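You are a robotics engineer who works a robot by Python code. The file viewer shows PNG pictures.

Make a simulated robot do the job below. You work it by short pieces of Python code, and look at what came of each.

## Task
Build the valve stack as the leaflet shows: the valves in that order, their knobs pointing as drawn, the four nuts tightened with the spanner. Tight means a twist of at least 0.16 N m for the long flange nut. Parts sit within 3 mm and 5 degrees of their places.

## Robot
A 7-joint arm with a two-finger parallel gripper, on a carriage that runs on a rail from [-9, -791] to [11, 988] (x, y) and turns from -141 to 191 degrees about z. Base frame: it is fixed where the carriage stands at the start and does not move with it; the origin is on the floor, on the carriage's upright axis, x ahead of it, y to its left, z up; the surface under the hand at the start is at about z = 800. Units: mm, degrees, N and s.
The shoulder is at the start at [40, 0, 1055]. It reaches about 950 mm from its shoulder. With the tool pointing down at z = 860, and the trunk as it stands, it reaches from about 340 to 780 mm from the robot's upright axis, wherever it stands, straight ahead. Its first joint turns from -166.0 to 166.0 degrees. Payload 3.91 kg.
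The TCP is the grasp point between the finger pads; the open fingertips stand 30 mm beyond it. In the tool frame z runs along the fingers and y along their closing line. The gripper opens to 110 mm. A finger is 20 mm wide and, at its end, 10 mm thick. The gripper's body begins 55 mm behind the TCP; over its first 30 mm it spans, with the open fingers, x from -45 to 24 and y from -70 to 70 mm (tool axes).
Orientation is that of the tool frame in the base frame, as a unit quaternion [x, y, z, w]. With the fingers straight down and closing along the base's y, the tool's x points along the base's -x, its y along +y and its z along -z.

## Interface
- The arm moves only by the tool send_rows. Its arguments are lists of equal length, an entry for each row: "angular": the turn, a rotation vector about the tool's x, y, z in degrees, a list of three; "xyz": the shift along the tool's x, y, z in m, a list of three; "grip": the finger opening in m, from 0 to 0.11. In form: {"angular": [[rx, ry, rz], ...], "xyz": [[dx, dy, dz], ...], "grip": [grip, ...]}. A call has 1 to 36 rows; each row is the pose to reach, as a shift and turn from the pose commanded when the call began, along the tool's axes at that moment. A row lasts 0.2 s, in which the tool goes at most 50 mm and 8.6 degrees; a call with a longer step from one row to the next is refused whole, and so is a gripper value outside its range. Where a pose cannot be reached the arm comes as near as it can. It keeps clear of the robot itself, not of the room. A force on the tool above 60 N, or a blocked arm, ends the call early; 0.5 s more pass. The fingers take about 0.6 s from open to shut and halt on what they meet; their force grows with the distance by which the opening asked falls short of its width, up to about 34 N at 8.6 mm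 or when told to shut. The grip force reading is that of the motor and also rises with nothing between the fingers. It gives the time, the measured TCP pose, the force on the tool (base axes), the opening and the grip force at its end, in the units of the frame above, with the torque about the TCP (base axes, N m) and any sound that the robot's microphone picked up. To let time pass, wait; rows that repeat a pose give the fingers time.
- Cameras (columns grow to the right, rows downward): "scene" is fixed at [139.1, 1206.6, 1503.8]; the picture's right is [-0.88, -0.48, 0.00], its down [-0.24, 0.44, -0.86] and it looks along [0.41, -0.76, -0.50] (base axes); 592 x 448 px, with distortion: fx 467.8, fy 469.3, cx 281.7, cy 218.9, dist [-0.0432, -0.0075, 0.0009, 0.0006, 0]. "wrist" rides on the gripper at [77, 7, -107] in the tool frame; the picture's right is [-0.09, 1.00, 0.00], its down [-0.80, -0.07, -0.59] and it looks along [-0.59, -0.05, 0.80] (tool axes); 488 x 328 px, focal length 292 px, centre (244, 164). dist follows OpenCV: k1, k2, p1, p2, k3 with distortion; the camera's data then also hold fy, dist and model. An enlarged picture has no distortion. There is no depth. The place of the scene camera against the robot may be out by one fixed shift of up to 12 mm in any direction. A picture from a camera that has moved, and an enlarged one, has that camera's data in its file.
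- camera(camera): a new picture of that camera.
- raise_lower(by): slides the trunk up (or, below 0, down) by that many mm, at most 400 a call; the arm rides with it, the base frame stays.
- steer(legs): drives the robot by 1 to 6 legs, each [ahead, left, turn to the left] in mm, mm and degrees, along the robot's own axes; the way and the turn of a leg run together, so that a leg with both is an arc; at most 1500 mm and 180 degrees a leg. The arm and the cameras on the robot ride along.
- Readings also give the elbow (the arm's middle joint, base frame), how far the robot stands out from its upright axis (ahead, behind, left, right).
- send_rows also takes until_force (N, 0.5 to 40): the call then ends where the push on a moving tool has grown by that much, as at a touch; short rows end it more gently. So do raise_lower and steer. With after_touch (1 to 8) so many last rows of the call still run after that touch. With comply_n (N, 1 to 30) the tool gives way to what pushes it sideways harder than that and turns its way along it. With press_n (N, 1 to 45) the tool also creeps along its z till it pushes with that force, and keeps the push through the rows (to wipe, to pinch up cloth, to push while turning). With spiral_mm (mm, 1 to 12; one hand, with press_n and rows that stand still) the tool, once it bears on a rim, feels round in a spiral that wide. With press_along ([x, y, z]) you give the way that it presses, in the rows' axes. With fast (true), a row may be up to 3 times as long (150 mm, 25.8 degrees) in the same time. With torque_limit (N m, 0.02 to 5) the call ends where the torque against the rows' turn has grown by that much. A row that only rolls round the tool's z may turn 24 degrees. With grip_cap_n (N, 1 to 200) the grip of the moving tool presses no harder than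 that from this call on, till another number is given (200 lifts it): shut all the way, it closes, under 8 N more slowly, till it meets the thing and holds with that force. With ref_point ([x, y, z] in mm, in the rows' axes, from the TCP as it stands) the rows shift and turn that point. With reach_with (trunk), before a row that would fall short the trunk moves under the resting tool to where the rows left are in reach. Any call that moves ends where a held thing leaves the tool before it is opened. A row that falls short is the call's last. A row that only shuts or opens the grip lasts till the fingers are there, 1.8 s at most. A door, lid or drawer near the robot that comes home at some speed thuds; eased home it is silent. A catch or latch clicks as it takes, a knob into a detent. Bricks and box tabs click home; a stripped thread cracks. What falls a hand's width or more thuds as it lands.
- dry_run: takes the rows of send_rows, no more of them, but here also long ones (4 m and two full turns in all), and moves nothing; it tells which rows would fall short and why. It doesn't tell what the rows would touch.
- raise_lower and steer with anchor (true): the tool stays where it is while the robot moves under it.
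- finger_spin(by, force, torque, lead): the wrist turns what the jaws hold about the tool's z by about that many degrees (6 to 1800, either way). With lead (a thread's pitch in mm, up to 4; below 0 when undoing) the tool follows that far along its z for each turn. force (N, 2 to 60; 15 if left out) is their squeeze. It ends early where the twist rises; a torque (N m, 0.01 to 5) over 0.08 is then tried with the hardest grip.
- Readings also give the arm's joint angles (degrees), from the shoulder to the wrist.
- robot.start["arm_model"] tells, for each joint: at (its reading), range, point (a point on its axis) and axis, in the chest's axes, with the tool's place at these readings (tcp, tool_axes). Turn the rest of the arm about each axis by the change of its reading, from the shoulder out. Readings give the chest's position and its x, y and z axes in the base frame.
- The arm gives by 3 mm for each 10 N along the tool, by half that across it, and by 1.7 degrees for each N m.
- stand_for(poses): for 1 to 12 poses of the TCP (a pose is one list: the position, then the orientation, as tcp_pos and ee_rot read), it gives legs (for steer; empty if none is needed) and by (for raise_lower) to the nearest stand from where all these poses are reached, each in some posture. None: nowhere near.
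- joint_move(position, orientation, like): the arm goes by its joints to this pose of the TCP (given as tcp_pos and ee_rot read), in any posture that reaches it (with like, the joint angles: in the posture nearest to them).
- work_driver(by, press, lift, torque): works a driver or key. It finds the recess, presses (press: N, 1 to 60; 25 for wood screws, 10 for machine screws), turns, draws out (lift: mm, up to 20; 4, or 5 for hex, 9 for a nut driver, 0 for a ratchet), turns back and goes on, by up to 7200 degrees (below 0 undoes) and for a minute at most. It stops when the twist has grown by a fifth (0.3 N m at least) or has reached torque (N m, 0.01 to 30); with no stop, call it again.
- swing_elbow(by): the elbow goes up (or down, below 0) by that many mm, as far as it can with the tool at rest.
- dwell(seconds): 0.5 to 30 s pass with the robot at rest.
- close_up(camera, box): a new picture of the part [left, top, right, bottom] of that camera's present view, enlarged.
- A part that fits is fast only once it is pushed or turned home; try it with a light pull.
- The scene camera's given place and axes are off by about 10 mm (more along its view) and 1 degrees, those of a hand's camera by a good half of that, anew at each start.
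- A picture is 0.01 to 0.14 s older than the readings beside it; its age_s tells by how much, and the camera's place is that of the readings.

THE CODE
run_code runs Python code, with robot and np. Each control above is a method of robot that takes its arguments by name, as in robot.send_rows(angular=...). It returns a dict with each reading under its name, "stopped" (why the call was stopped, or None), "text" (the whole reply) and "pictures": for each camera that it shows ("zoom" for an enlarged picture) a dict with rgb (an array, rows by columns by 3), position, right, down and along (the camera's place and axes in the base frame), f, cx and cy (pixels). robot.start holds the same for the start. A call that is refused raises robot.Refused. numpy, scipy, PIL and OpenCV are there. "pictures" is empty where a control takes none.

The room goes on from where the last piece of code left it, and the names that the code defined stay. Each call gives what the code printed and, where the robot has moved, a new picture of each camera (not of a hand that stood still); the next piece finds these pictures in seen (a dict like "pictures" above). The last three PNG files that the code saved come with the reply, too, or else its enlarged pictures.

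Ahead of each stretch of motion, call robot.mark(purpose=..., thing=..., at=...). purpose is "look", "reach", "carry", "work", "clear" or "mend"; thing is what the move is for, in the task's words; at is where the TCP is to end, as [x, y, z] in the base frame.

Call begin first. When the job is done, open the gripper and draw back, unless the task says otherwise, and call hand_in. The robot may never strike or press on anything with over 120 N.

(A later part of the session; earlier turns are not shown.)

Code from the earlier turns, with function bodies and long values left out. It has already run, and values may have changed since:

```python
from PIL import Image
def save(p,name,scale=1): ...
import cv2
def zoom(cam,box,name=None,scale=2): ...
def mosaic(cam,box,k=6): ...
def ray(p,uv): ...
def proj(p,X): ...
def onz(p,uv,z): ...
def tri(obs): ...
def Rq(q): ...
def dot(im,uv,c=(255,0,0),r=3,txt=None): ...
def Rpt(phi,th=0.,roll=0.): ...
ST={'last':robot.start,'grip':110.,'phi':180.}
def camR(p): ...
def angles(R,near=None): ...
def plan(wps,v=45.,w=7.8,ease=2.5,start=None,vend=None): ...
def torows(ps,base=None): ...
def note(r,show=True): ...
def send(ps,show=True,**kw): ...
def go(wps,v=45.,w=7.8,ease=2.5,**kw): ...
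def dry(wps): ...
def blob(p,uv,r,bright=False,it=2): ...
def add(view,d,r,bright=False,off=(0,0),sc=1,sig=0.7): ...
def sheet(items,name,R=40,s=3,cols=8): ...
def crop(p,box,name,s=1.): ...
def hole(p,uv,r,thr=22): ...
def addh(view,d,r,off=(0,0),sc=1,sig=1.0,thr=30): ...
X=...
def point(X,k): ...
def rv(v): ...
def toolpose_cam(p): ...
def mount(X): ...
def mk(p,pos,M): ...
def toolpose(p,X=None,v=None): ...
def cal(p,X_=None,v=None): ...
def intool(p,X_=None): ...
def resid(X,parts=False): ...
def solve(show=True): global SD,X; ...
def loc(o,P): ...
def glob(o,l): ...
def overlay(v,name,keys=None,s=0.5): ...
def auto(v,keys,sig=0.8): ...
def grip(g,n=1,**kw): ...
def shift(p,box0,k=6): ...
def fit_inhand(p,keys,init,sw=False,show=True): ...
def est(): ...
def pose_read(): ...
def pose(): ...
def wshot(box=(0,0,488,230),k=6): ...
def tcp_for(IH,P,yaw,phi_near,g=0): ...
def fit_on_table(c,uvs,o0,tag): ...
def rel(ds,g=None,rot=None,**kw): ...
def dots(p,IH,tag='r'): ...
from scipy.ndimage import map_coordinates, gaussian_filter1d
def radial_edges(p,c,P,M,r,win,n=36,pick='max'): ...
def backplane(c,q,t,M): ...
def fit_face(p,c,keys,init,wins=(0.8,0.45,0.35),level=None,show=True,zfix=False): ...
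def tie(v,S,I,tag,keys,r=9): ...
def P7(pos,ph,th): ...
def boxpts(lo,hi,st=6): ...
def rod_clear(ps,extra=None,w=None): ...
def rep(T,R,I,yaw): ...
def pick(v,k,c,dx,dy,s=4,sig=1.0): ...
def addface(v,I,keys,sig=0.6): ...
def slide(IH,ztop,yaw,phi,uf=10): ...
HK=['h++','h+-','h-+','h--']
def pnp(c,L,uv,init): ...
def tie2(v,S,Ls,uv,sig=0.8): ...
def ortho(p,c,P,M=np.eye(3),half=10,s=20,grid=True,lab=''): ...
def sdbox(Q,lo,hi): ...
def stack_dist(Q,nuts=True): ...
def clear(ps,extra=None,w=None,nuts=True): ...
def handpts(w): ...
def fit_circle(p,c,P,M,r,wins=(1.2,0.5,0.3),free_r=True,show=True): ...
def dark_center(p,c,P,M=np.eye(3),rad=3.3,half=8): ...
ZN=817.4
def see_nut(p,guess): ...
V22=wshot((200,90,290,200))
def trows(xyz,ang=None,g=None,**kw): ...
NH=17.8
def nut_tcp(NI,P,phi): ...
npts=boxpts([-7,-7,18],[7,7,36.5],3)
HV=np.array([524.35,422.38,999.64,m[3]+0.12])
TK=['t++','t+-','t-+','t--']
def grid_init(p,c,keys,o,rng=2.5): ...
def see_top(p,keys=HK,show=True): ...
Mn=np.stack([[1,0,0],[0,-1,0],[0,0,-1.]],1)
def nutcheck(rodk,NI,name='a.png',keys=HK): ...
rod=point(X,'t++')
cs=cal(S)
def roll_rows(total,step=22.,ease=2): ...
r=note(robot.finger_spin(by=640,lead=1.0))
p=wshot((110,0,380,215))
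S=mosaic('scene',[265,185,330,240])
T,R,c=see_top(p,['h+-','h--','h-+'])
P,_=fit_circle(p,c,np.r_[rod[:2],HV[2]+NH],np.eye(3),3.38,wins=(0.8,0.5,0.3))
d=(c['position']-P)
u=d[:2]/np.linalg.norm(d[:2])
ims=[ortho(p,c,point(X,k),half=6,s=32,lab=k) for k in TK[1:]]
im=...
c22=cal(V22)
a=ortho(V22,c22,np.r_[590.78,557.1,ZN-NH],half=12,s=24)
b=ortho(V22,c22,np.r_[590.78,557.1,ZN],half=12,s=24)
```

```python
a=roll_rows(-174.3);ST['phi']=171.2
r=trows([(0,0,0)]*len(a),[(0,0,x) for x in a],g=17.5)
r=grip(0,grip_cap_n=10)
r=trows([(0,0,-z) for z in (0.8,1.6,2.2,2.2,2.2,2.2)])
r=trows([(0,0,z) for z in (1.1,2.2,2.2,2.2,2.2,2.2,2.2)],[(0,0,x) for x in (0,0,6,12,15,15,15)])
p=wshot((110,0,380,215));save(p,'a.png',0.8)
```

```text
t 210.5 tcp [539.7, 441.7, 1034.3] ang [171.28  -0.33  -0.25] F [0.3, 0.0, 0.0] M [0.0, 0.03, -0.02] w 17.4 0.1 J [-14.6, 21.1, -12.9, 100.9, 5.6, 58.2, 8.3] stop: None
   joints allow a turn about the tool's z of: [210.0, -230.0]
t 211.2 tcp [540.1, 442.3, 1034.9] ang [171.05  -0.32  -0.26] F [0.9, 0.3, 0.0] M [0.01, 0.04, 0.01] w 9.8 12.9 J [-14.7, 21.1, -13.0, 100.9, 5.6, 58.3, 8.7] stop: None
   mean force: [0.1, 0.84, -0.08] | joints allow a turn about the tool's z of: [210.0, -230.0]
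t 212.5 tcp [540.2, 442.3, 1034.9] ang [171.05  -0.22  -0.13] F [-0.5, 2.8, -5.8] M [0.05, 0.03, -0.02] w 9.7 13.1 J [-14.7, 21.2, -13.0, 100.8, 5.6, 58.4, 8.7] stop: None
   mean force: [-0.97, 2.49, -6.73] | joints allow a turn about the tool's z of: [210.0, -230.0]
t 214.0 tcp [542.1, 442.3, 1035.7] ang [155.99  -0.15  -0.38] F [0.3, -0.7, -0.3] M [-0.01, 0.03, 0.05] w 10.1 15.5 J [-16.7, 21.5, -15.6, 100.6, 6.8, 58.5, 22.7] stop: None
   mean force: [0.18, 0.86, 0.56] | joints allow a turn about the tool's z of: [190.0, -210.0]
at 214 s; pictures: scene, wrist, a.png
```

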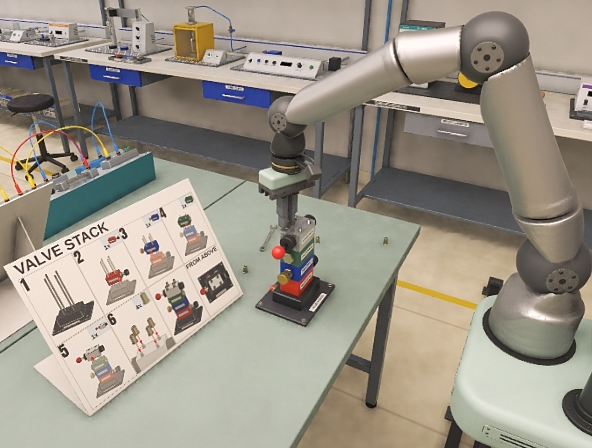

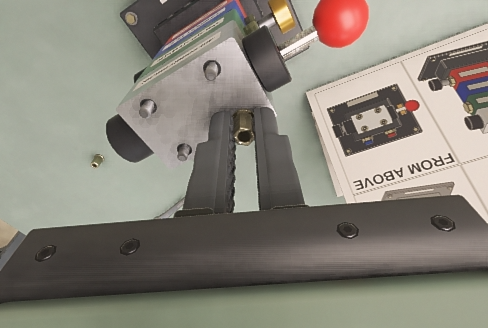

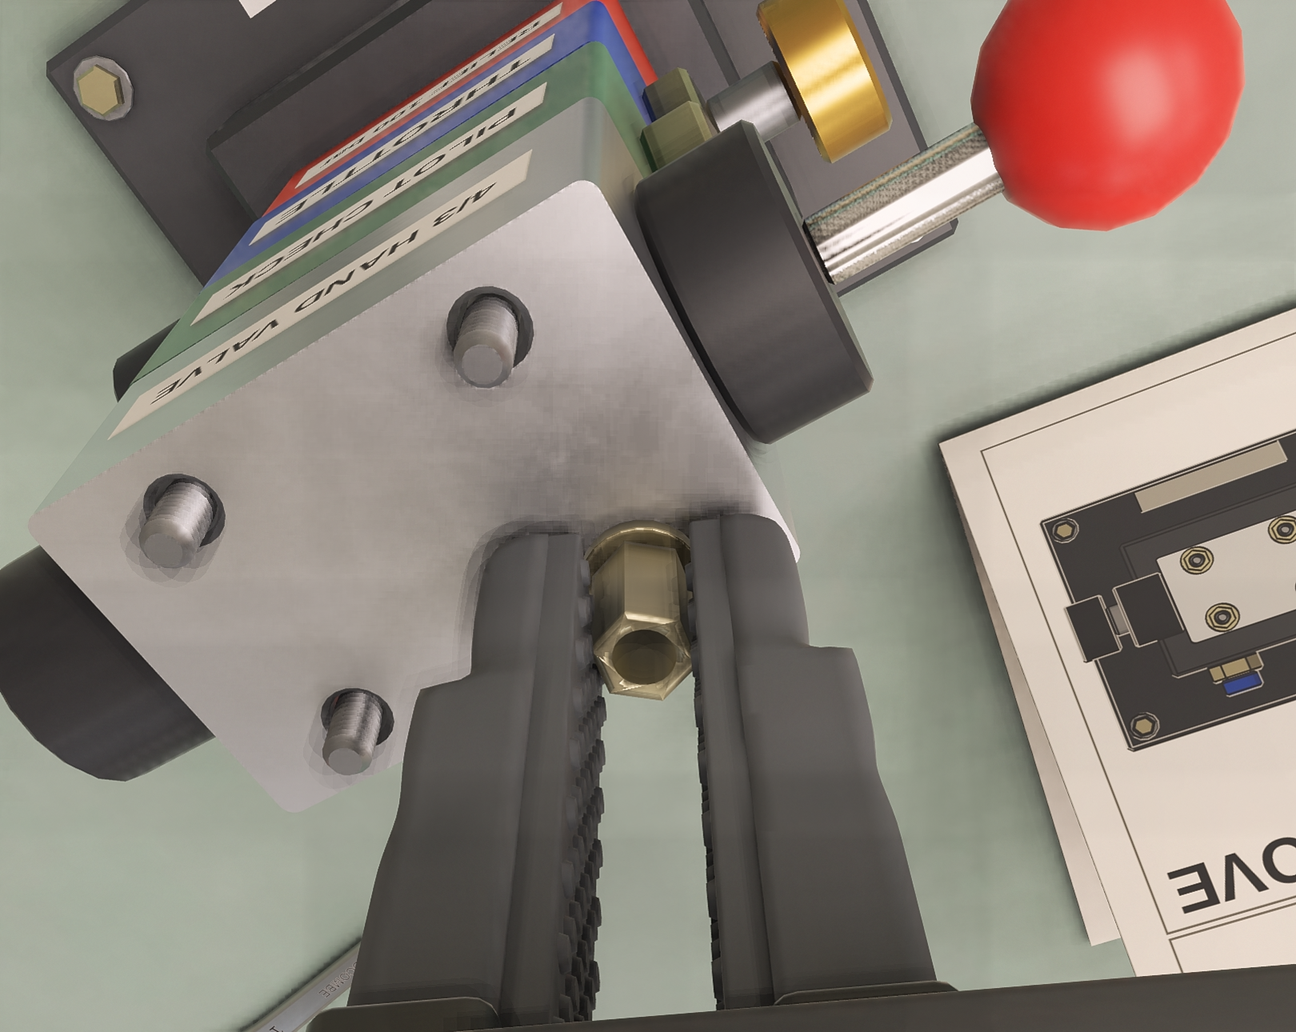

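```python
RODS={k:point(X,k)+[-0.21,0,0.48] for k in TK};NH=17.9
NPH={'n1':255.,'n2':253.5,'n3':254.7}
def fetch(k,via):
    T,R=pose();ph=angles(R)[0];n=X['p_'+k];gn=np.r_[n[:2],ZN+18]
    wp=[(T+[0,0,26],ph+2,0,19)]+via+[(gn+[0,0,38],NPH[k],0,26)]
    ps,_=plan(wp,v=44,w=8,ease=3);cl=clear(ps);print(len(ps),cl);assert cl[3:].min()>=8
    robot.mark(purpose='reach',thing='long flange nut',at=[float(a) for a in gn])
    r=go(wp,v=44,w=8,ease=3);assert not r['stopped']
    note(robot.dwell(seconds=0.5),False)
    p=wshot((200,50,290,150));n=see_nut(p,n);ST['est']=toolpose(p);ST['est_t']=ST['last']['t']
    assert np.linalg.norm(n[:2]-gn[:2])<3
    a=ortho(p,cal(p),n,half=10,s=25)
    ps,_=plan([(n+[0,0,18],NPH[k],0,20)],v=14,ease=2);ps+=[ps[-1],(ps[-1][0],ps[-1][1],4.5)]
    r=send(ps);assert not r['stopped']
    p=wshot((200,90,290,200));n=see_nut(p,n);T,R=toolpose(p);NI=R.T@(n-T);NA=R.T@[0,0,1.];print('nut top in tool',NI,NA)
    Image.fromarray(np.hstack([a,ortho(p,cal(p),n,half=10,s=25)])).save('a.png')
    return NI,NA
robot.mark(purpose='clear',thing='long flange nut',at=[542,442,1062])
grip(18,grip_cap_n=200)
NI,NA=fetch('n3',[((600,420,1066),200,0,24),((678,396,960),250,0,26)])
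```

```text
t 214.6 tcp [542.1, 442.2, 1035.6] ang [155.99  -0.47  -0.57] F [0.3, 0.4, -0.2] M [0.01, 0.02, 0.02] w 18.3 0.0 J [-16.7, 21.3, -15.6, 100.8, 6.9, 58.2, 22.6] stop: None
   mean force: [0.48, 0.17, -0.04] | joints allow a turn about the tool's z of: [190.0, -210.0]
18 [ 3. 14. 16. 17. 21. 27. 34. 42. 50. 60. 66. 73. 69. 62. 48. 42. 39. 38.]
t 218.6 tcp [682.5, 393.5, 874.3] ang [254.73  -0.16  -0.02] F [0.2, -0.8, 0.4] M [-0.01, 0.0, -0.04] w 25.3 0.0 J [2.7, 52.3, 3.0, 73.1, -2.7, 54.6, -74.0] stop: None
   joints allow a turn about the tool's z of: [280.0, -120.0]
circle [684.  393.2 817.4] r 3.355 n 72 med 0.017
t 221.3 tcp [685.9, 393.2, 835.9] ang [254.63  -0.25   0.05] F [0.8, -0.3, -0.1] M [-0.04, 0.02, 0.01] w 9.3 20.1 J [2.8, 55.9, 3.0, 72.6, -3.0, 51.5, -73.8] stop: None
   mean force: [-0.08, -0.06, 0.05] | joints allow a turn about the tool's z of: [280.0, -120.0]
circle [685.46 393.1  817.4 ] r 3.385 n 72 med 0.014
nut top in tool [-0.2  -0.01 18.8 ] [-0. -0. -1.]
at 221 s; pictures: scene, wrist, a.png
```

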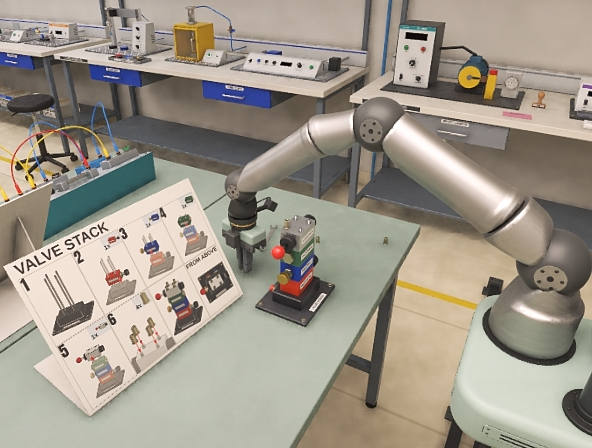

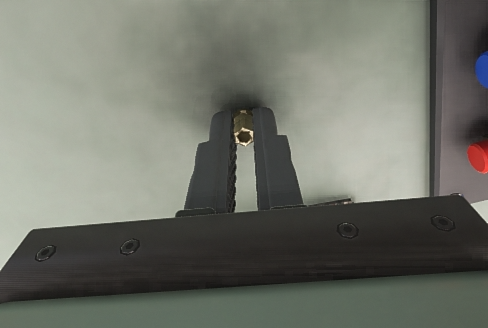

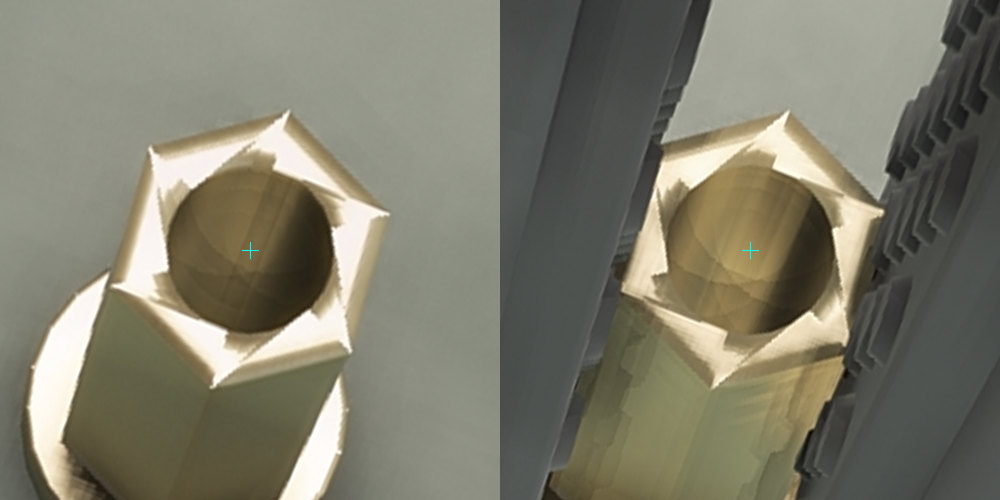

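```python
GN=4.5
def bring(rk,NI,via,keys,ph=305):
    rod=RODS[rk];hov=nut_tcp(NI,rod+[0,0,7+NH],ph);T,R=pose();p0=angles(R)[0]
    wp=[(T+[0,0,55],p0+2,0,GN)]+[(v[0],v[1],0,GN) for v in via]+[(hov+[0,0,20]+0.05*np.r_[(T-hov)[:2],0]*.6,ph,0,GN),(hov,ph,0,GN)]
    ps,_=plan(wp,v=40,ease=3.5);cl=clear(ps,npts,10);print(len(ps),cl);assert cl[:-2].min()>=8
    robot.mark(purpose='carry',thing='long flange nut',at=[float(a) for a in hov-[0,0,11]])
    r=go(wp,v=40,ease=3.5);assert not r['stopped']
    note(robot.dwell(seconds=0.5),False)
    p=wshot((110,0,380,215));T,R,c=see_top(p,keys)
    n,_=fit_circle(p,intool(p),NI,Mn,3.38,wins=(0.8,0.5,0.3))
    nb=T+R@(n-NA*NH);ax=T+R@[0,0,36.5];print('tool axis-rod',ax-rod,'nut bottom-rod',nb-rod)
    im=p['rgb'].copy()
    for k in TK: dot(im,proj(c,RODS[k]),(0,255,255),6,k)
    for k in HK: dot(im,proj(c,point({'pat':X['pat'],'o_h':HV},k)),(0,255,0),6)
    Image.fromarray(im).resize((1296,1032),Image.LANCZOS).save('a.png')
    ST['est']=(T,R);ST['est_t']=ST['last']['t']
    return p,rod-(0.7*nb+0.3*ax)
p,d=bring('t+-',NI,[((610,398,1050),290)],['h+-','h--','h-+']);print(d)
```

```text
13 [35. 37. 41. 44. 59. 59. 65. 53. 34. 18. 18.  3.  0.]
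t 224.5 tcp [541.2, 401.9, 1051.8] ang [305.08  -0.1   -0.31] F [-0.3, -0.3, 0.0] M [-0.02, -0.02, -0.03] w 9.4 20.6 J [12.0, 20.5, 14.7, 99.0, -6.0, 61.5, -120.3] stop: None
   joints allow a turn about the tool's z of: [350.0, -100.0]
face [524.44 422.38 999.31] rad [3.5  4.44] n 73 med 0.017108762248062348
pose shift [-0.08  0.26  0.33] yaw 0.04
circle [-0.17 -0.03 18.8 ] r 3.383 n 72 med 0.024
tool axis-rod [ 1.42 -0.19  7.68] nut bottom-rod [ 1.33 -0.1   7.48]
[-1.36  0.13 -7.54]
at 225 s; pictures: scene, wrist, a.png
```

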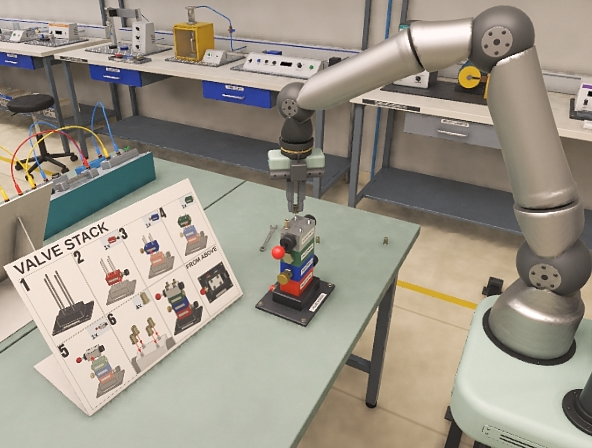

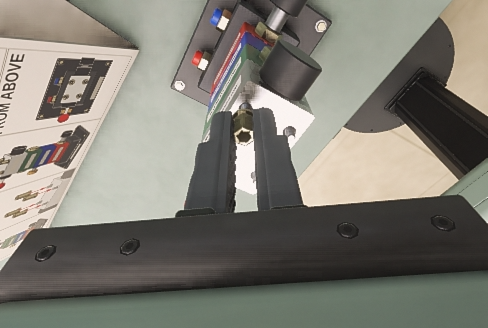

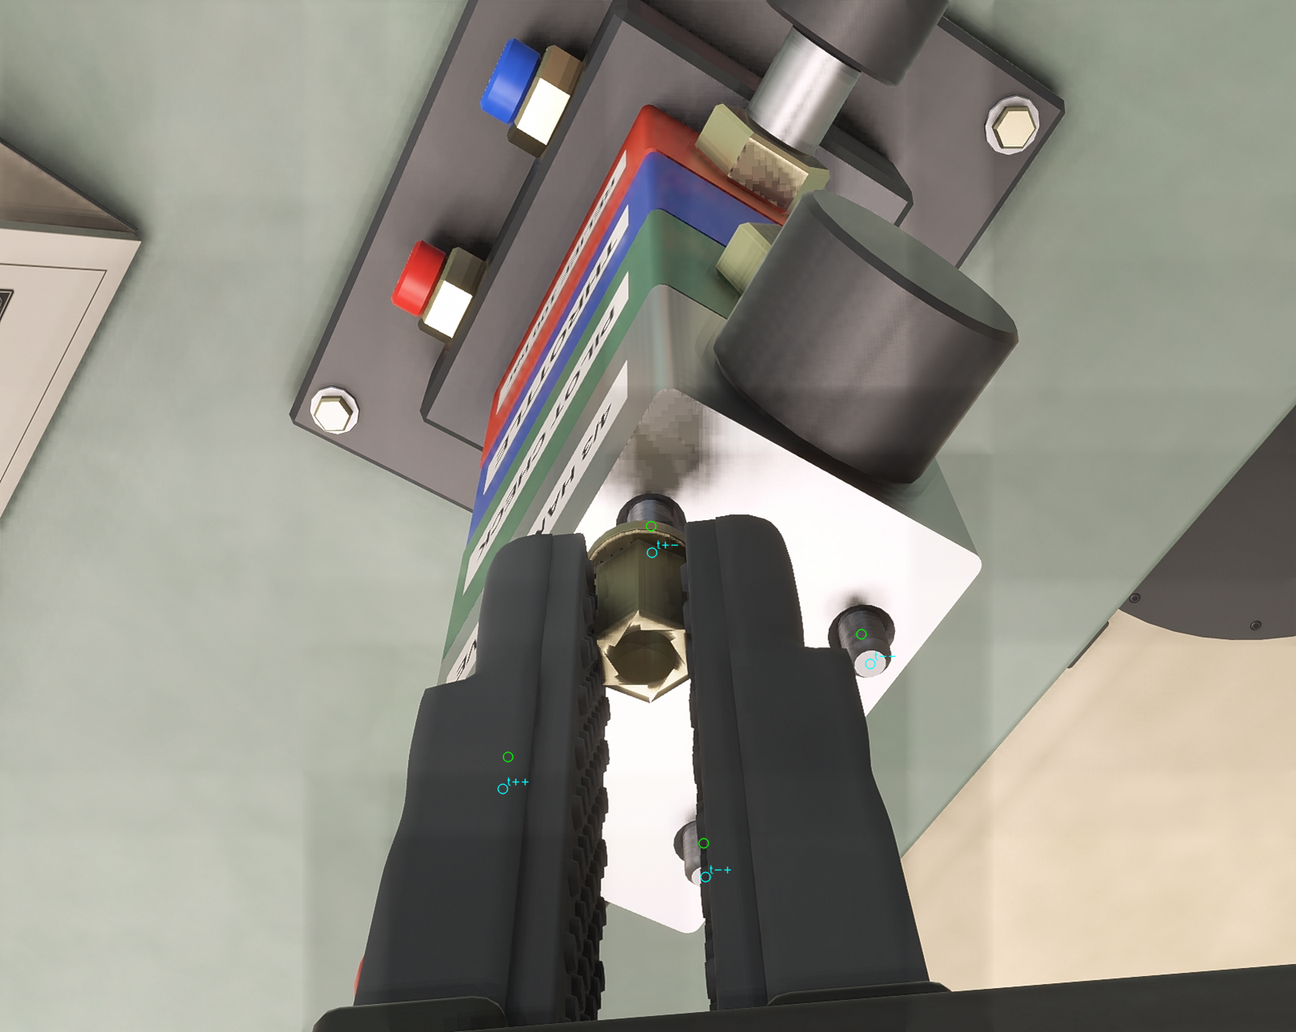

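```python
def lower(rk,d,NI,keys):
    z0=-d[2];zs=[2.2,4.4]+list(np.arange(z0-1.5,z0+6.6,1.15))
    r=rel([(d[0],d[1],-z) for z in zs],until_force=3.5)
    p=wshot((110,0,380,215));T,R,c=see_top(p,keys)
    n,_=fit_circle(p,intool(p),NI,Mn,3.38,wins=(0.8,0.5,0.3))
    nb=T+R@(n-NA*NH)-RODS[rk];print('tool axis-rod',T+R@[0,0,36.5]-RODS[rk],'nut bottom-rod',nb)
    S=mosaic('scene',[265,185,330,240]);save(S,'b.png',2.5);return nb
nb=lower('t+-',d,NI,['h--','h-+','h+-'])
```

```text
t 227.4 tcp [541.0, 402.0, 1039.5] ang [304.97   0.    -0.26] F [-0.2, 0.3, 0.2] M [0.04, -0.01, 0.02] w 9.4 20.2 J [12.0, 21.0, 14.7, 100.3, -6.1, 59.6, -120.1] stop: stopped in row 9: the force on the tool changed by as much as was asked; the commanded pose now lies on the row's line, as far along as the tool got
   joints allow a turn about the tool's z of: [350.0, -100.0] | stopped in row 9: the force on the tool changed by as much as was asked; the commanded pose now lies on the row's line, as far along as the tool got
face [525.37 422.91 998.56] rad [3.5  4.55] n 61 med 0.0335402798674993
pose shift [-1.06 -0.31  1.08] yaw -0.11
circle [ 0.02  0.   18.8 ] r 3.376 n 72 med 0.024
tool axis-rod [ 0.21 -0.44 -3.62] nut bottom-rod [ 0.2  -0.51 -3.82]
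at 227 s; pictures: scene, wrist, b.png
```

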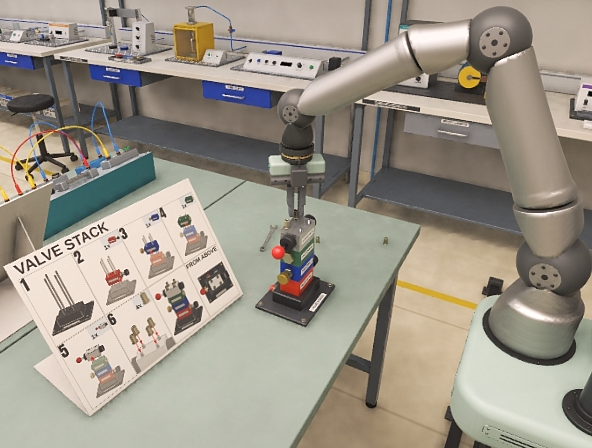

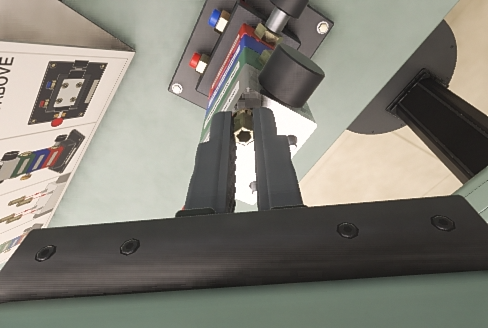

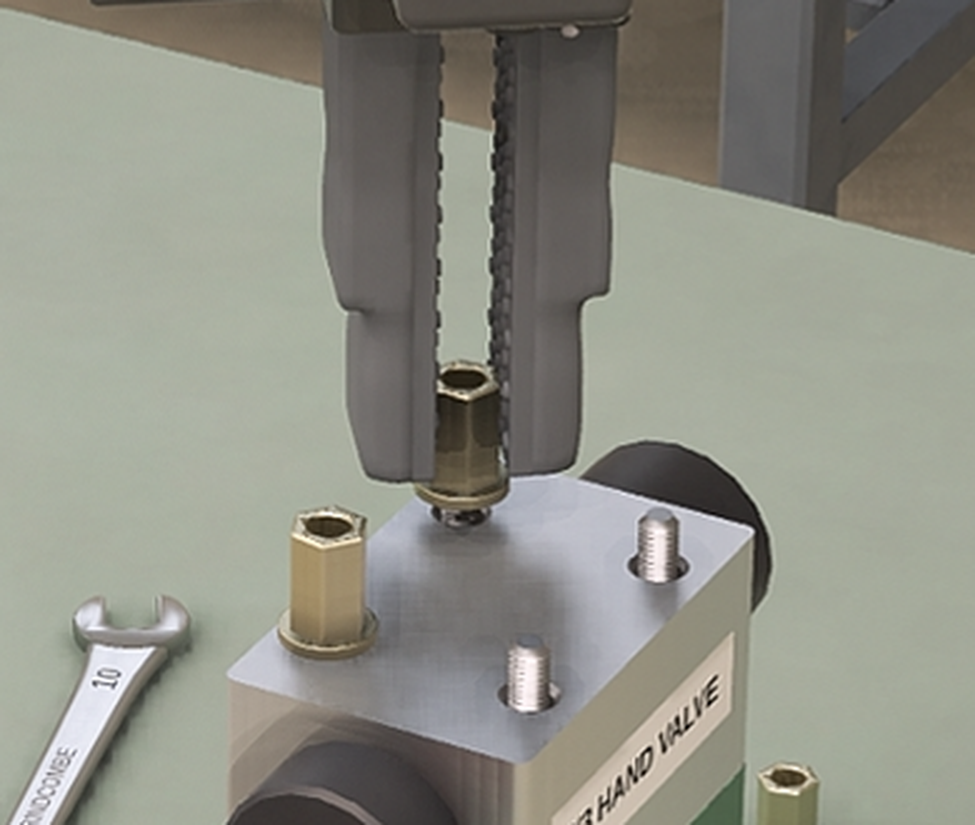

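```python
def nut_h(rk,S=None,h0=0.,show=False):
    S=mosaic('scene',[265,185,330,240]) if S is None else S;c=cal(S);best=[]
    g=cv2.GaussianBlur(cv2.cvtColor(S['rgb'],cv2.COLOR_RGB2GRAY).astype(np.float32),(0,0),0.6)
    a=np.linspace(0,2*np.pi,48,endpoint=False);cr=np.c_[np.cos(a),np.sin(a),0*a]
    hs=np.arange(-1.5,6,0.05)
    for h in hs:
        sc=[]
        for dx in(-0.3,0,0.3):
            P=np.r_[RODS[rk][:2],HV[2]+NH+h]+dx*c['right']
            f=lambda r:map_coordinates(g,(proj(c,P+cr*r)[:,::-1]-.5).T,order=1)
            sc.append((f(4.1)-f(2.7)).mean())
        best.append(max(sc))
    return round(hs[np.argmax(best)],2),round(max(best))
def fwd(total=240,press=None,tl=0.07,g=None):
    a=roll_rows(total);ph=ST['phi'];kw=dict(torque_limit=tl)
    if press: kw['press_n']=press;a=[0]+a
    r=trows([(0,0,0 if press else x/360) for x in a],[(0,0,x) for x in a],g=g,**kw);ST['phi']=angles(Rq(r['ee_rot']),ph-total/2)[0];return r
def back(total=240,g=5.5):
    a=[0]+roll_rows(-total);a=a+[a[-1]];ph=ST['phi']
    r=trows([(0,0,0)]*len(a),[(0,0,x) for x in a],g=[17]*(len(a)-1)+[g]);ST['phi']=angles(Rq(r['ee_rot']),ph+total)[0];return r
print('seated ref',nut_h('t++'),'now',nut_h('t+-'))
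robot.mark(purpose='work',thing='long flange nut',at=[541,402,1036]);ST['phi']=305.
r=fwd(240,press=3,tl=0.12);assert not r['stopped']
r=back();print(nut_h('t+-'))
r=fwd();assert not r['stopped']
r=back();print(nut_h('t+-'))
S=mosaic('scene',[265,185,330,240]);save(S,'b.png',2.5)
```

```text
seated ref (np.float64(-0.75), 105) now (np.float64(3.45), 90)
t 230.8 tcp [540.8, 401.6, 1038.3] ang [424.84  -0.16  -0.04] F [2.5, -1.5, 3.0] M [-0.04, 0.02, 0.03] w 9.4 20.1 J [-21.9, 22.5, -28.0, 100.4, 11.8, 60.2, 104.9] stop: None
   joints allow a turn about the tool's z of: [110.0, -340.0]
t 234.5 tcp [540.8, 401.6, 1038.1] ang [-55.13   0.21  -0.41] F [1.6, -0.1, 0.1] M [0.03, -0.05, 0.03] w 9.4 15.7 J [13.7, 21.3, 17.1, 100.4, -7.5, 59.6, -118.9] stop: None
   joints allow a turn about the tool's z of: [350.0, -100.0]
(np.float64(2.8), 91)
t 237.5 tcp [540.1, 403.3, 1037.1] ang [424.68  -0.41  -0.01] F [3.5, 0.1, -0.5] M [-0.03, -0.01, 0.01] w 9.7 16.0 J [-22.1, 22.6, -28.1, 100.5, 11.8, 59.9, 105.2] stop: None
   joints allow a turn about the tool's z of: [110.0, -340.0]
t 241.4 tcp [540.1, 401.8, 1036.5] ang [-55.03   0.26   0.  ] F [2.1, 0.5, -0.2] M [0.0, -0.06, 0.03] w 9.7 15.4 J [14.0, 21.2, 17.3, 100.8, -7.4, 59.0, -118.9] stop: None
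   joints allow a turn about the tool's z of: [350.0, -100.0]
(np.float64(2.1), 86)
at 241 s; pictures: scene, wrist, b.png
```

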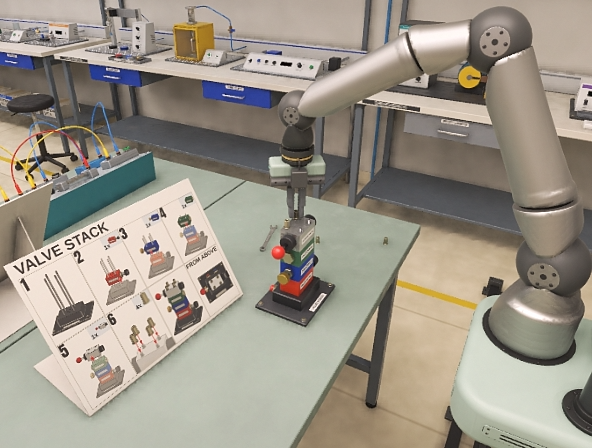

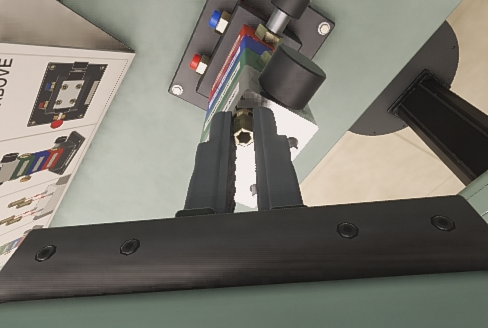

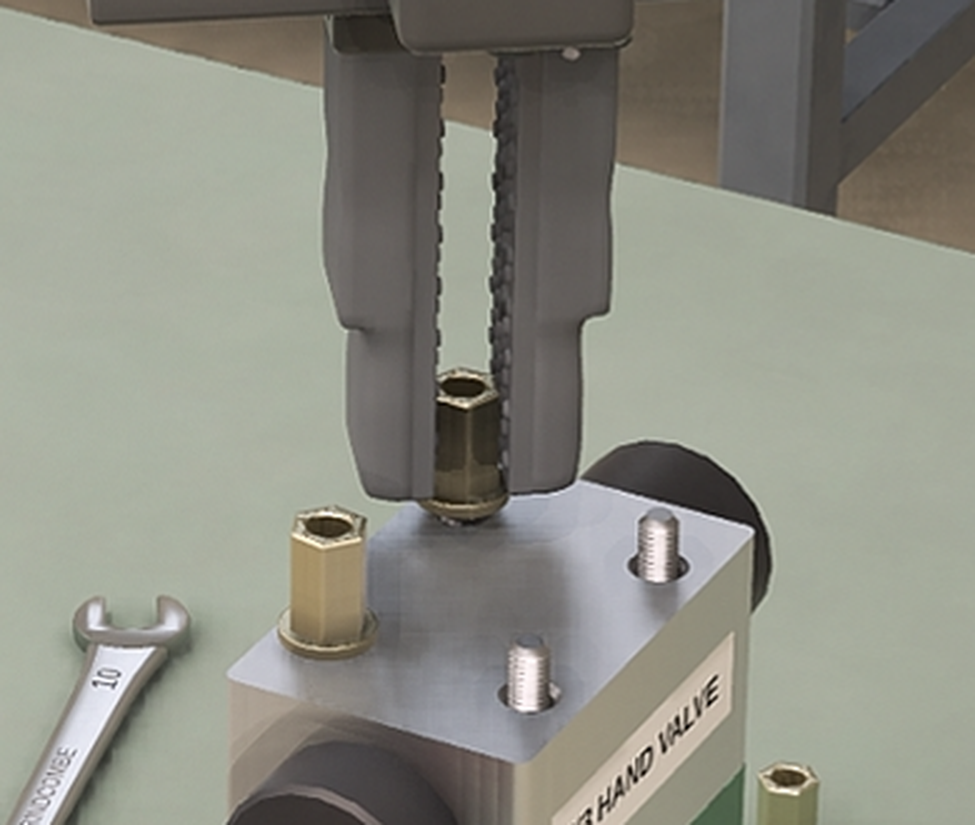

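```python
def fwd(total=240,press=None,tl=0.07,g=None,follow=1.0):
    a=roll_rows(total);ph=ST['phi'];kw=dict(torque_limit=tl)
    if press: kw['press_n']=press;a=[0]+a
    r=trows([(0,0,0 if press else follow*x/360) for x in a],[(0,0,x) for x in a],g=g,**kw);ST['phi']=angles(Rq(r['ee_rot']),ph-total/2)[0];return r
def back(total=240,g=5.5,shift=(0,0,0)):
    a=[0]+roll_rows(-total);a=a+[a[-1]];ph=ST['phi'];s=pose()[1].T@np.array(shift,float)
    r=trows([s*x/a[-1] for x in a],[(0,0,x) for x in a],g=[17]*(len(a)-1)+[g]);ST['phi']=angles(Rq(r['ee_rot']),ph+total)[0];return r
for i in range(4):
    r=fwd(follow=0.5)
    if r['stopped']: break
    r=back(shift=(0.4,0,0) if i==0 else (0,0,0));print(nut_h('t+-'))
S=mosaic('scene',[265,185,330,240]);save(S,'b.png',2.5)
```

```text
t 244.3 tcp [541.7, 400.1, 1036.5] ang [425.09  -0.1    0.06] F [0.4, -1.1, 0.2] M [-0.04, -0.05, 0.01] w 9.7 15.2 J [-21.8, 22.8, -28.1, 100.7, 12.1, 59.7, 104.4] stop: None
   joints allow a turn about the tool's z of: [110.0, -340.0]
t 248.3 tcp [540.2, 403.7, 1037.3] ang [-54.77   0.    -0.26] F [-1.8, -0.9, 0.7] M [-0.02, 0.07, 0.02] w 9.7 15.4 J [13.9, 21.4, 17.3, 100.6, -7.5, 59.2, -119.1] stop: None
   joints allow a turn about the tool's z of: [350.0, -100.0]
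(np.float64(1.4), 90)
t 251.8 tcp [539.9, 401.1, 1037.3] ang [424.93  -0.13   0.22] F [-0.9, 0.7, -2.9] M [0.01, -0.04, 0.0] w 9.7 15.2 J [-21.7, 22.7, -27.8, 100.5, 11.9, 59.9, 104.7] stop: None
   joints allow a turn about the tool's z of: [110.0, -340.0]
t 255.8 tcp [541.0, 401.4, 1038.4] ang [-54.77  -0.15  -0.21] F [1.5, 0.3, 0.8] M [-0.01, -0.01, 0.05] w 9.7 15.9 J [13.9, 21.4, 17.2, 100.4, -7.3, 59.6, -119.3] stop: None
   joints allow a turn about the tool's z of: [350.0, -100.0]
(np.float64(0.8), 89)
t 258.8 tcp [541.3, 402.7, 1037.1] ang [424.58  -0.19   0.12] F [-1.9, -1.4, 0.1] M [-0.04, 0.1, -0.02] w 9.7 15.1 J [-22.0, 22.8, -28.1, 100.4, 12.0, 60.0, 105.1] stop: None
   joints allow a turn about the tool's z of: [110.0, -340.0]
t 262.7 tcp [541.0, 402.0, 1037.7] ang [-55.03   0.11  -0.2 ] F [-2.0, -0.8, -0.2] M [-0.05, 0.02, 0.02] w 9.7 15.2 J [13.9, 21.4, 17.2, 100.6, -7.5, 59.2, -118.8] stop: None
   joints allow a turn about the tool's z of: [350.0, -100.0]
(np.float64(0.1), 87)
t 265.8 tcp [541.3, 401.7, 1037.3] ang [436.76  -0.52   0.27] F [-0.7, 0.3, 0.3] M [0.02, -0.03, -0.06] w 9.7 15.2 J [-20.3, 22.5, -25.8, 100.5, 10.7, 59.7, 93.9] stop: stopped in row 13: the torque grew by the amount asked; the commanded pose is now the measured one
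   joints allow a turn about the tool's z of: [120.0, -320.0] | stopped in row 13: the torque grew by the amount asked; the commanded pose is now the measured one
at 266 s; pictures: scene, wrist, b.png
```

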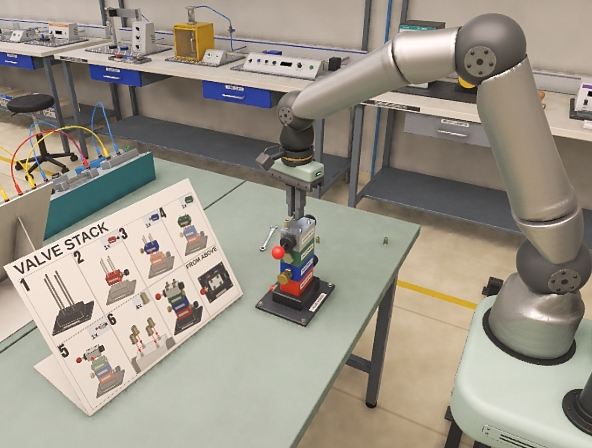

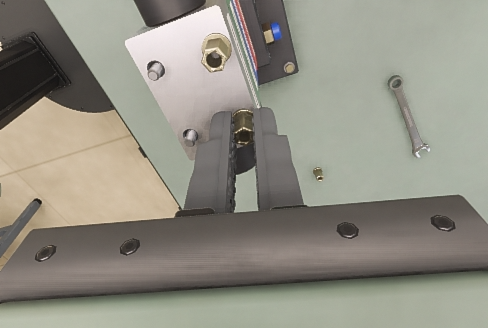

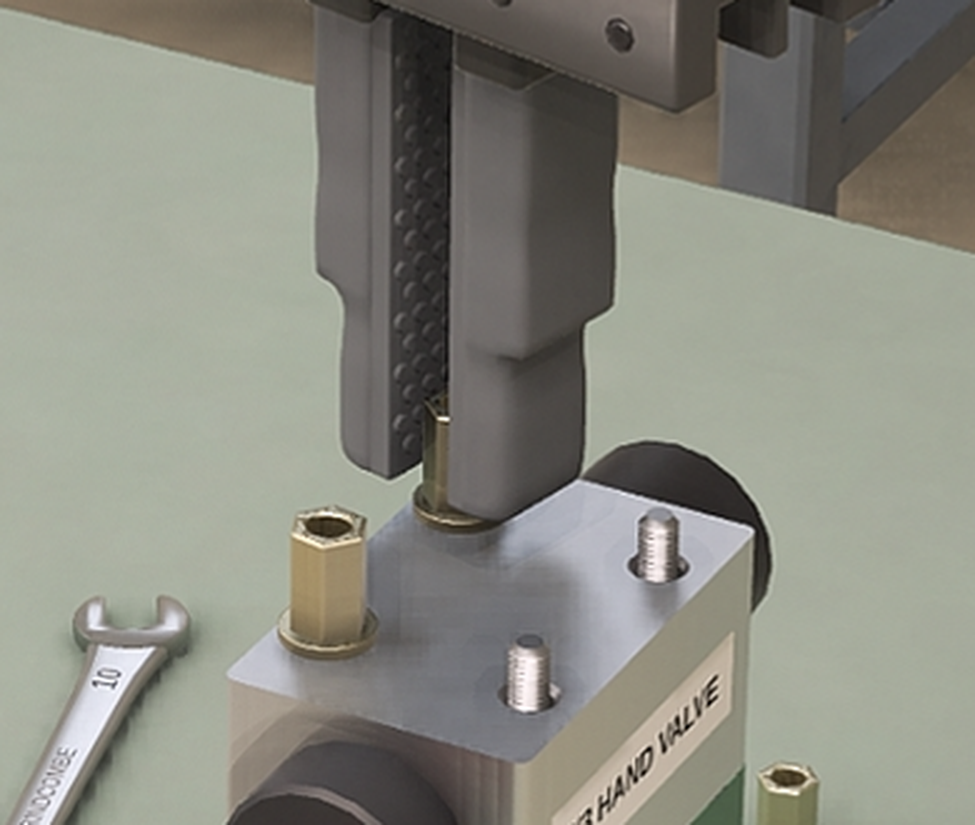

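```python
def hexang(p,c,P,show=False):
    """direction of the hexagon's corners (deg, mod 60) from the rim of its top face"""
    g=cv2.GaussianBlur(p['rgb'],(0,0),0.8).astype(np.float32);best=[];A=np.arange(0,60,0.5)
    t=np.linspace(-2.4,2.4,13)
    for a in A:
        k=np.radians(a+30+60*np.arange(6));nrm=np.c_[np.cos(k),np.sin(k),0*k];tan=np.c_[-np.sin(k),np.cos(k),0*k]
        def f(r):
            uv=proj(c,(P+nrm[:,None]*r+tan[:,None]*t[None,:,None]).reshape(-1,3))
            return np.stack([map_coordinates(g[...,ch],(uv[:,::-1]-.5).T,order=1) for ch in range(3)],1)
        best.append(max(np.sqrt(np.linalg.norm(f(r+.12)-f(r-.12),axis=1)).mean() for r in(4.8,4.9,5.0)))
    return A[np.argmax(best)]
def nut_lag(NI):
    p=wshot((215,105,275,165));ci=intool(p);n=dark_center(p,ci,NI,Mn,half=7);n,_=fit_circle(p,ci,n,Mn,3.38,wins=(0.5,0.3),show=False)
    cc=mk(p,Mn.T@ci['position'],Mn.T@camR(ci));a=hexang(p,cc,Mn.T@n);return (a+30)%60-30,p
print('lag',nut_lag(NI)[0])
r=trows([(0,0,0)]*6,[(0,0,x) for x in (4,10,16,20,20,20)])
l,p=nut_lag(NI);print('lag',l);save(p,'a.png',2)
```

```text
lag -16.5
t 267.5 tcp [541.3, 401.5, 1037.3] ang [56.72 -0.46  0.12] F [-0.1, -0.4, 3.2] M [0.0, -0.02, 0.0] w 10.2 17.3 J [-23.1, 23.1, -29.6, 100.5, 12.7, 60.0, 112.3] stop: None
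   mean force: [-0.24, -0.08, 0.89] | joints allow a turn about the tool's z of: [100.0, -340.0]
lag -1.0
at 268 s; pictures: scene, wrist, a.png
```

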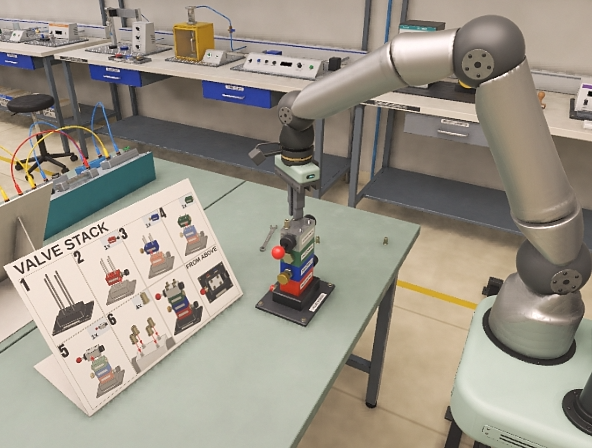

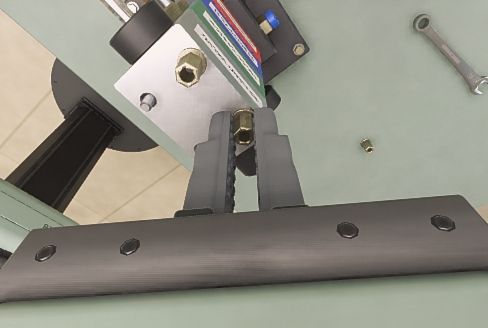

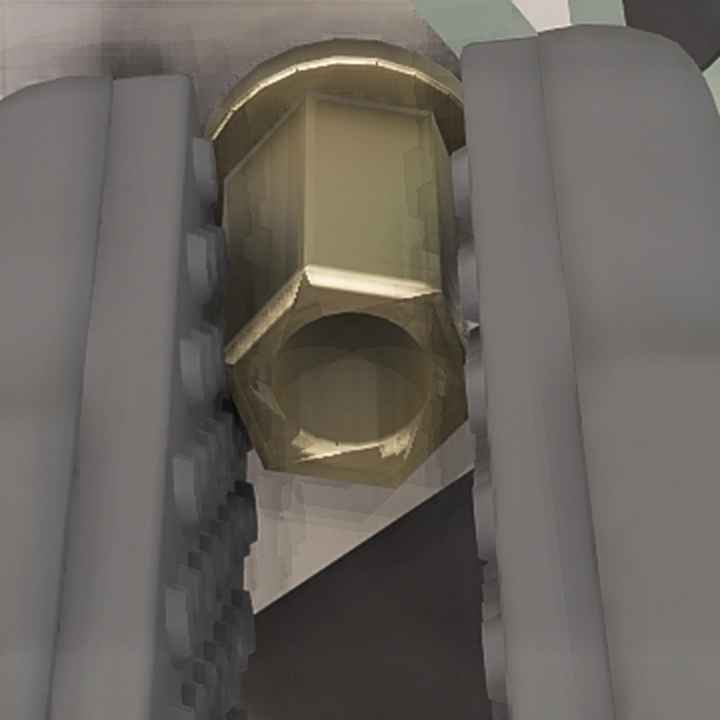

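```python
ST['phi']=56.7
robot.mark(purpose='clear',thing='long flange nut',at=[541,402,1063])
grip(18);ST['phi']=56.7
NI,NA=fetch('n2',[((558,320,1064),130,0,24),((580,205,965),232,0,26)])
```

```text
t 268.1 tcp [541.2, 402.2, 1034.6] ang [56.72 -0.46  0.12] F [-0.6, 0.5, -0.3] M [0.0, -0.01, 0.0] w 17.9 0.1 J [-23.1, 23.2, -29.6, 100.6, 12.7, 59.9, 112.2] stop: None
   mean force: [0.33, 0.08, 1.0] | joints allow a turn about the tool's z of: [100.0, -340.0]
28 [  3.  14.  14.  15.  16.  22.  31.  36.  38.  42.  46.  49.  51.  54.  57.  63.  70.  78.  85.  91.  91.  90.  93. 101. 113. 124. 125. 123.]
t 274.2 tcp [580.7, 180.3, 875.2] ang [253.49   0.32   0.05] F [-0.9, -0.9, 1.3] M [0.0, 0.0, 0.01] w 25.2 0.0 J [27.1, 44.5, 6.7, 89.0, -6.9, 46.8, -91.1] stop: None
   joints allow a turn about the tool's z of: [310.0, -110.0]
circle [581.97 181.21 817.4 ] r 3.394 n 72 med 0.039
t 277.2 tcp [582.6, 183.0, 832.9] ang [253.42  -0.21  -0.28] F [-0.8, 0.5, 0.1] M [0.0, 0.01, 0.01] w 9.1 20.1 J [26.9, 48.8, 6.7, 88.5, -7.1, 43.3, -90.7] stop: None
   mean force: [0.0, 0.04, 0.1] | joints allow a turn about the tool's z of: [310.0, -110.0]
circle [582.74 181.65 817.4 ] r 3.38 n 70 med 0.019
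nut top in tool [ 1.29 -0.01 15.36] [-0.  0. -1.]
at 277 s; pictures: scene, wrist, a.png
```

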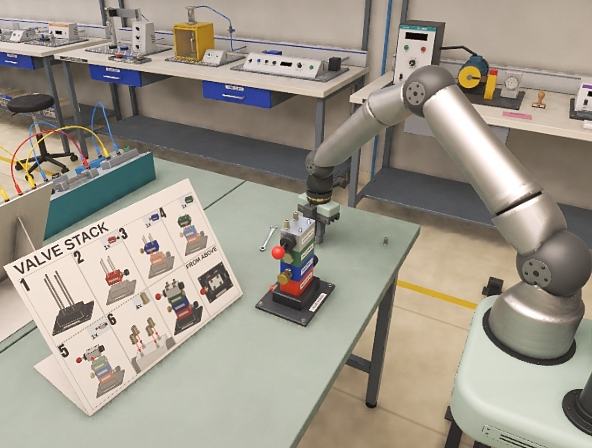

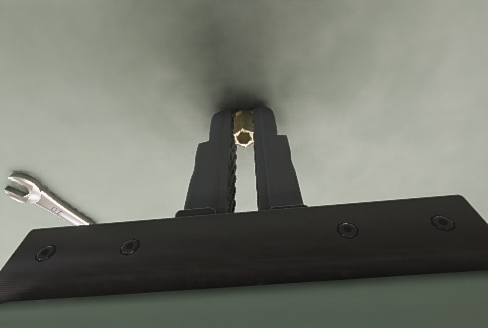

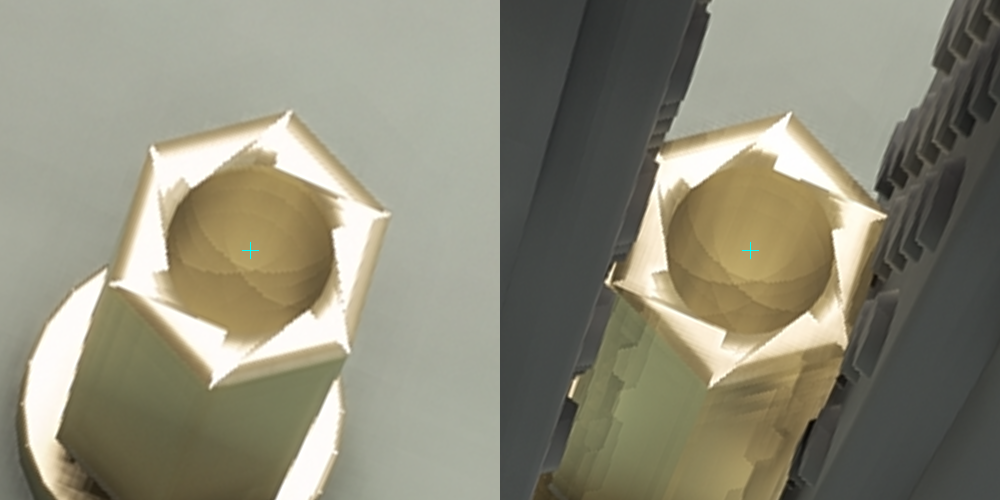

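```python
npts=boxpts([-7,-7,18],[7,7,34],3)
p,d=bring('t--',NI,[((530,340,1052),290)],['h--','h-+']);print(d)
```

```text
14 [111. 115. 125. 121. 102.  85.  79.  56.  27.  25.  20.  17.   2.   0.]
t 280.4 tcp [506.7, 402.0, 1051.1] ang [305.08  -0.16   0.31] F [-0.1, 0.4, 0.5] M [-0.02, 0.02, -0.02] w 9.1 20.3 J [20.5, 16.1, 23.8, 106.5, -7.3, 58.7, -118.9] stop: None
   joints allow a turn about the tool's z of: [350.0, -100.0]
face [ 547.71  359.59 1158.7 ] rad [3.5  4.35] n 5 med 0.0
pose shift [  -4.94   75.14 -159.06] yaw -21.53
circle [ 1.3  -0.01 15.36] r 3.368 n 72 med 0.029
tool axis-rod [  -6.55   75.09 -152.73] nut bottom-rod [  -6.2    73.8  -149.49]
[  6.3  -74.19 150.46]
at 281 s; pictures: scene, wrist, a.png
```

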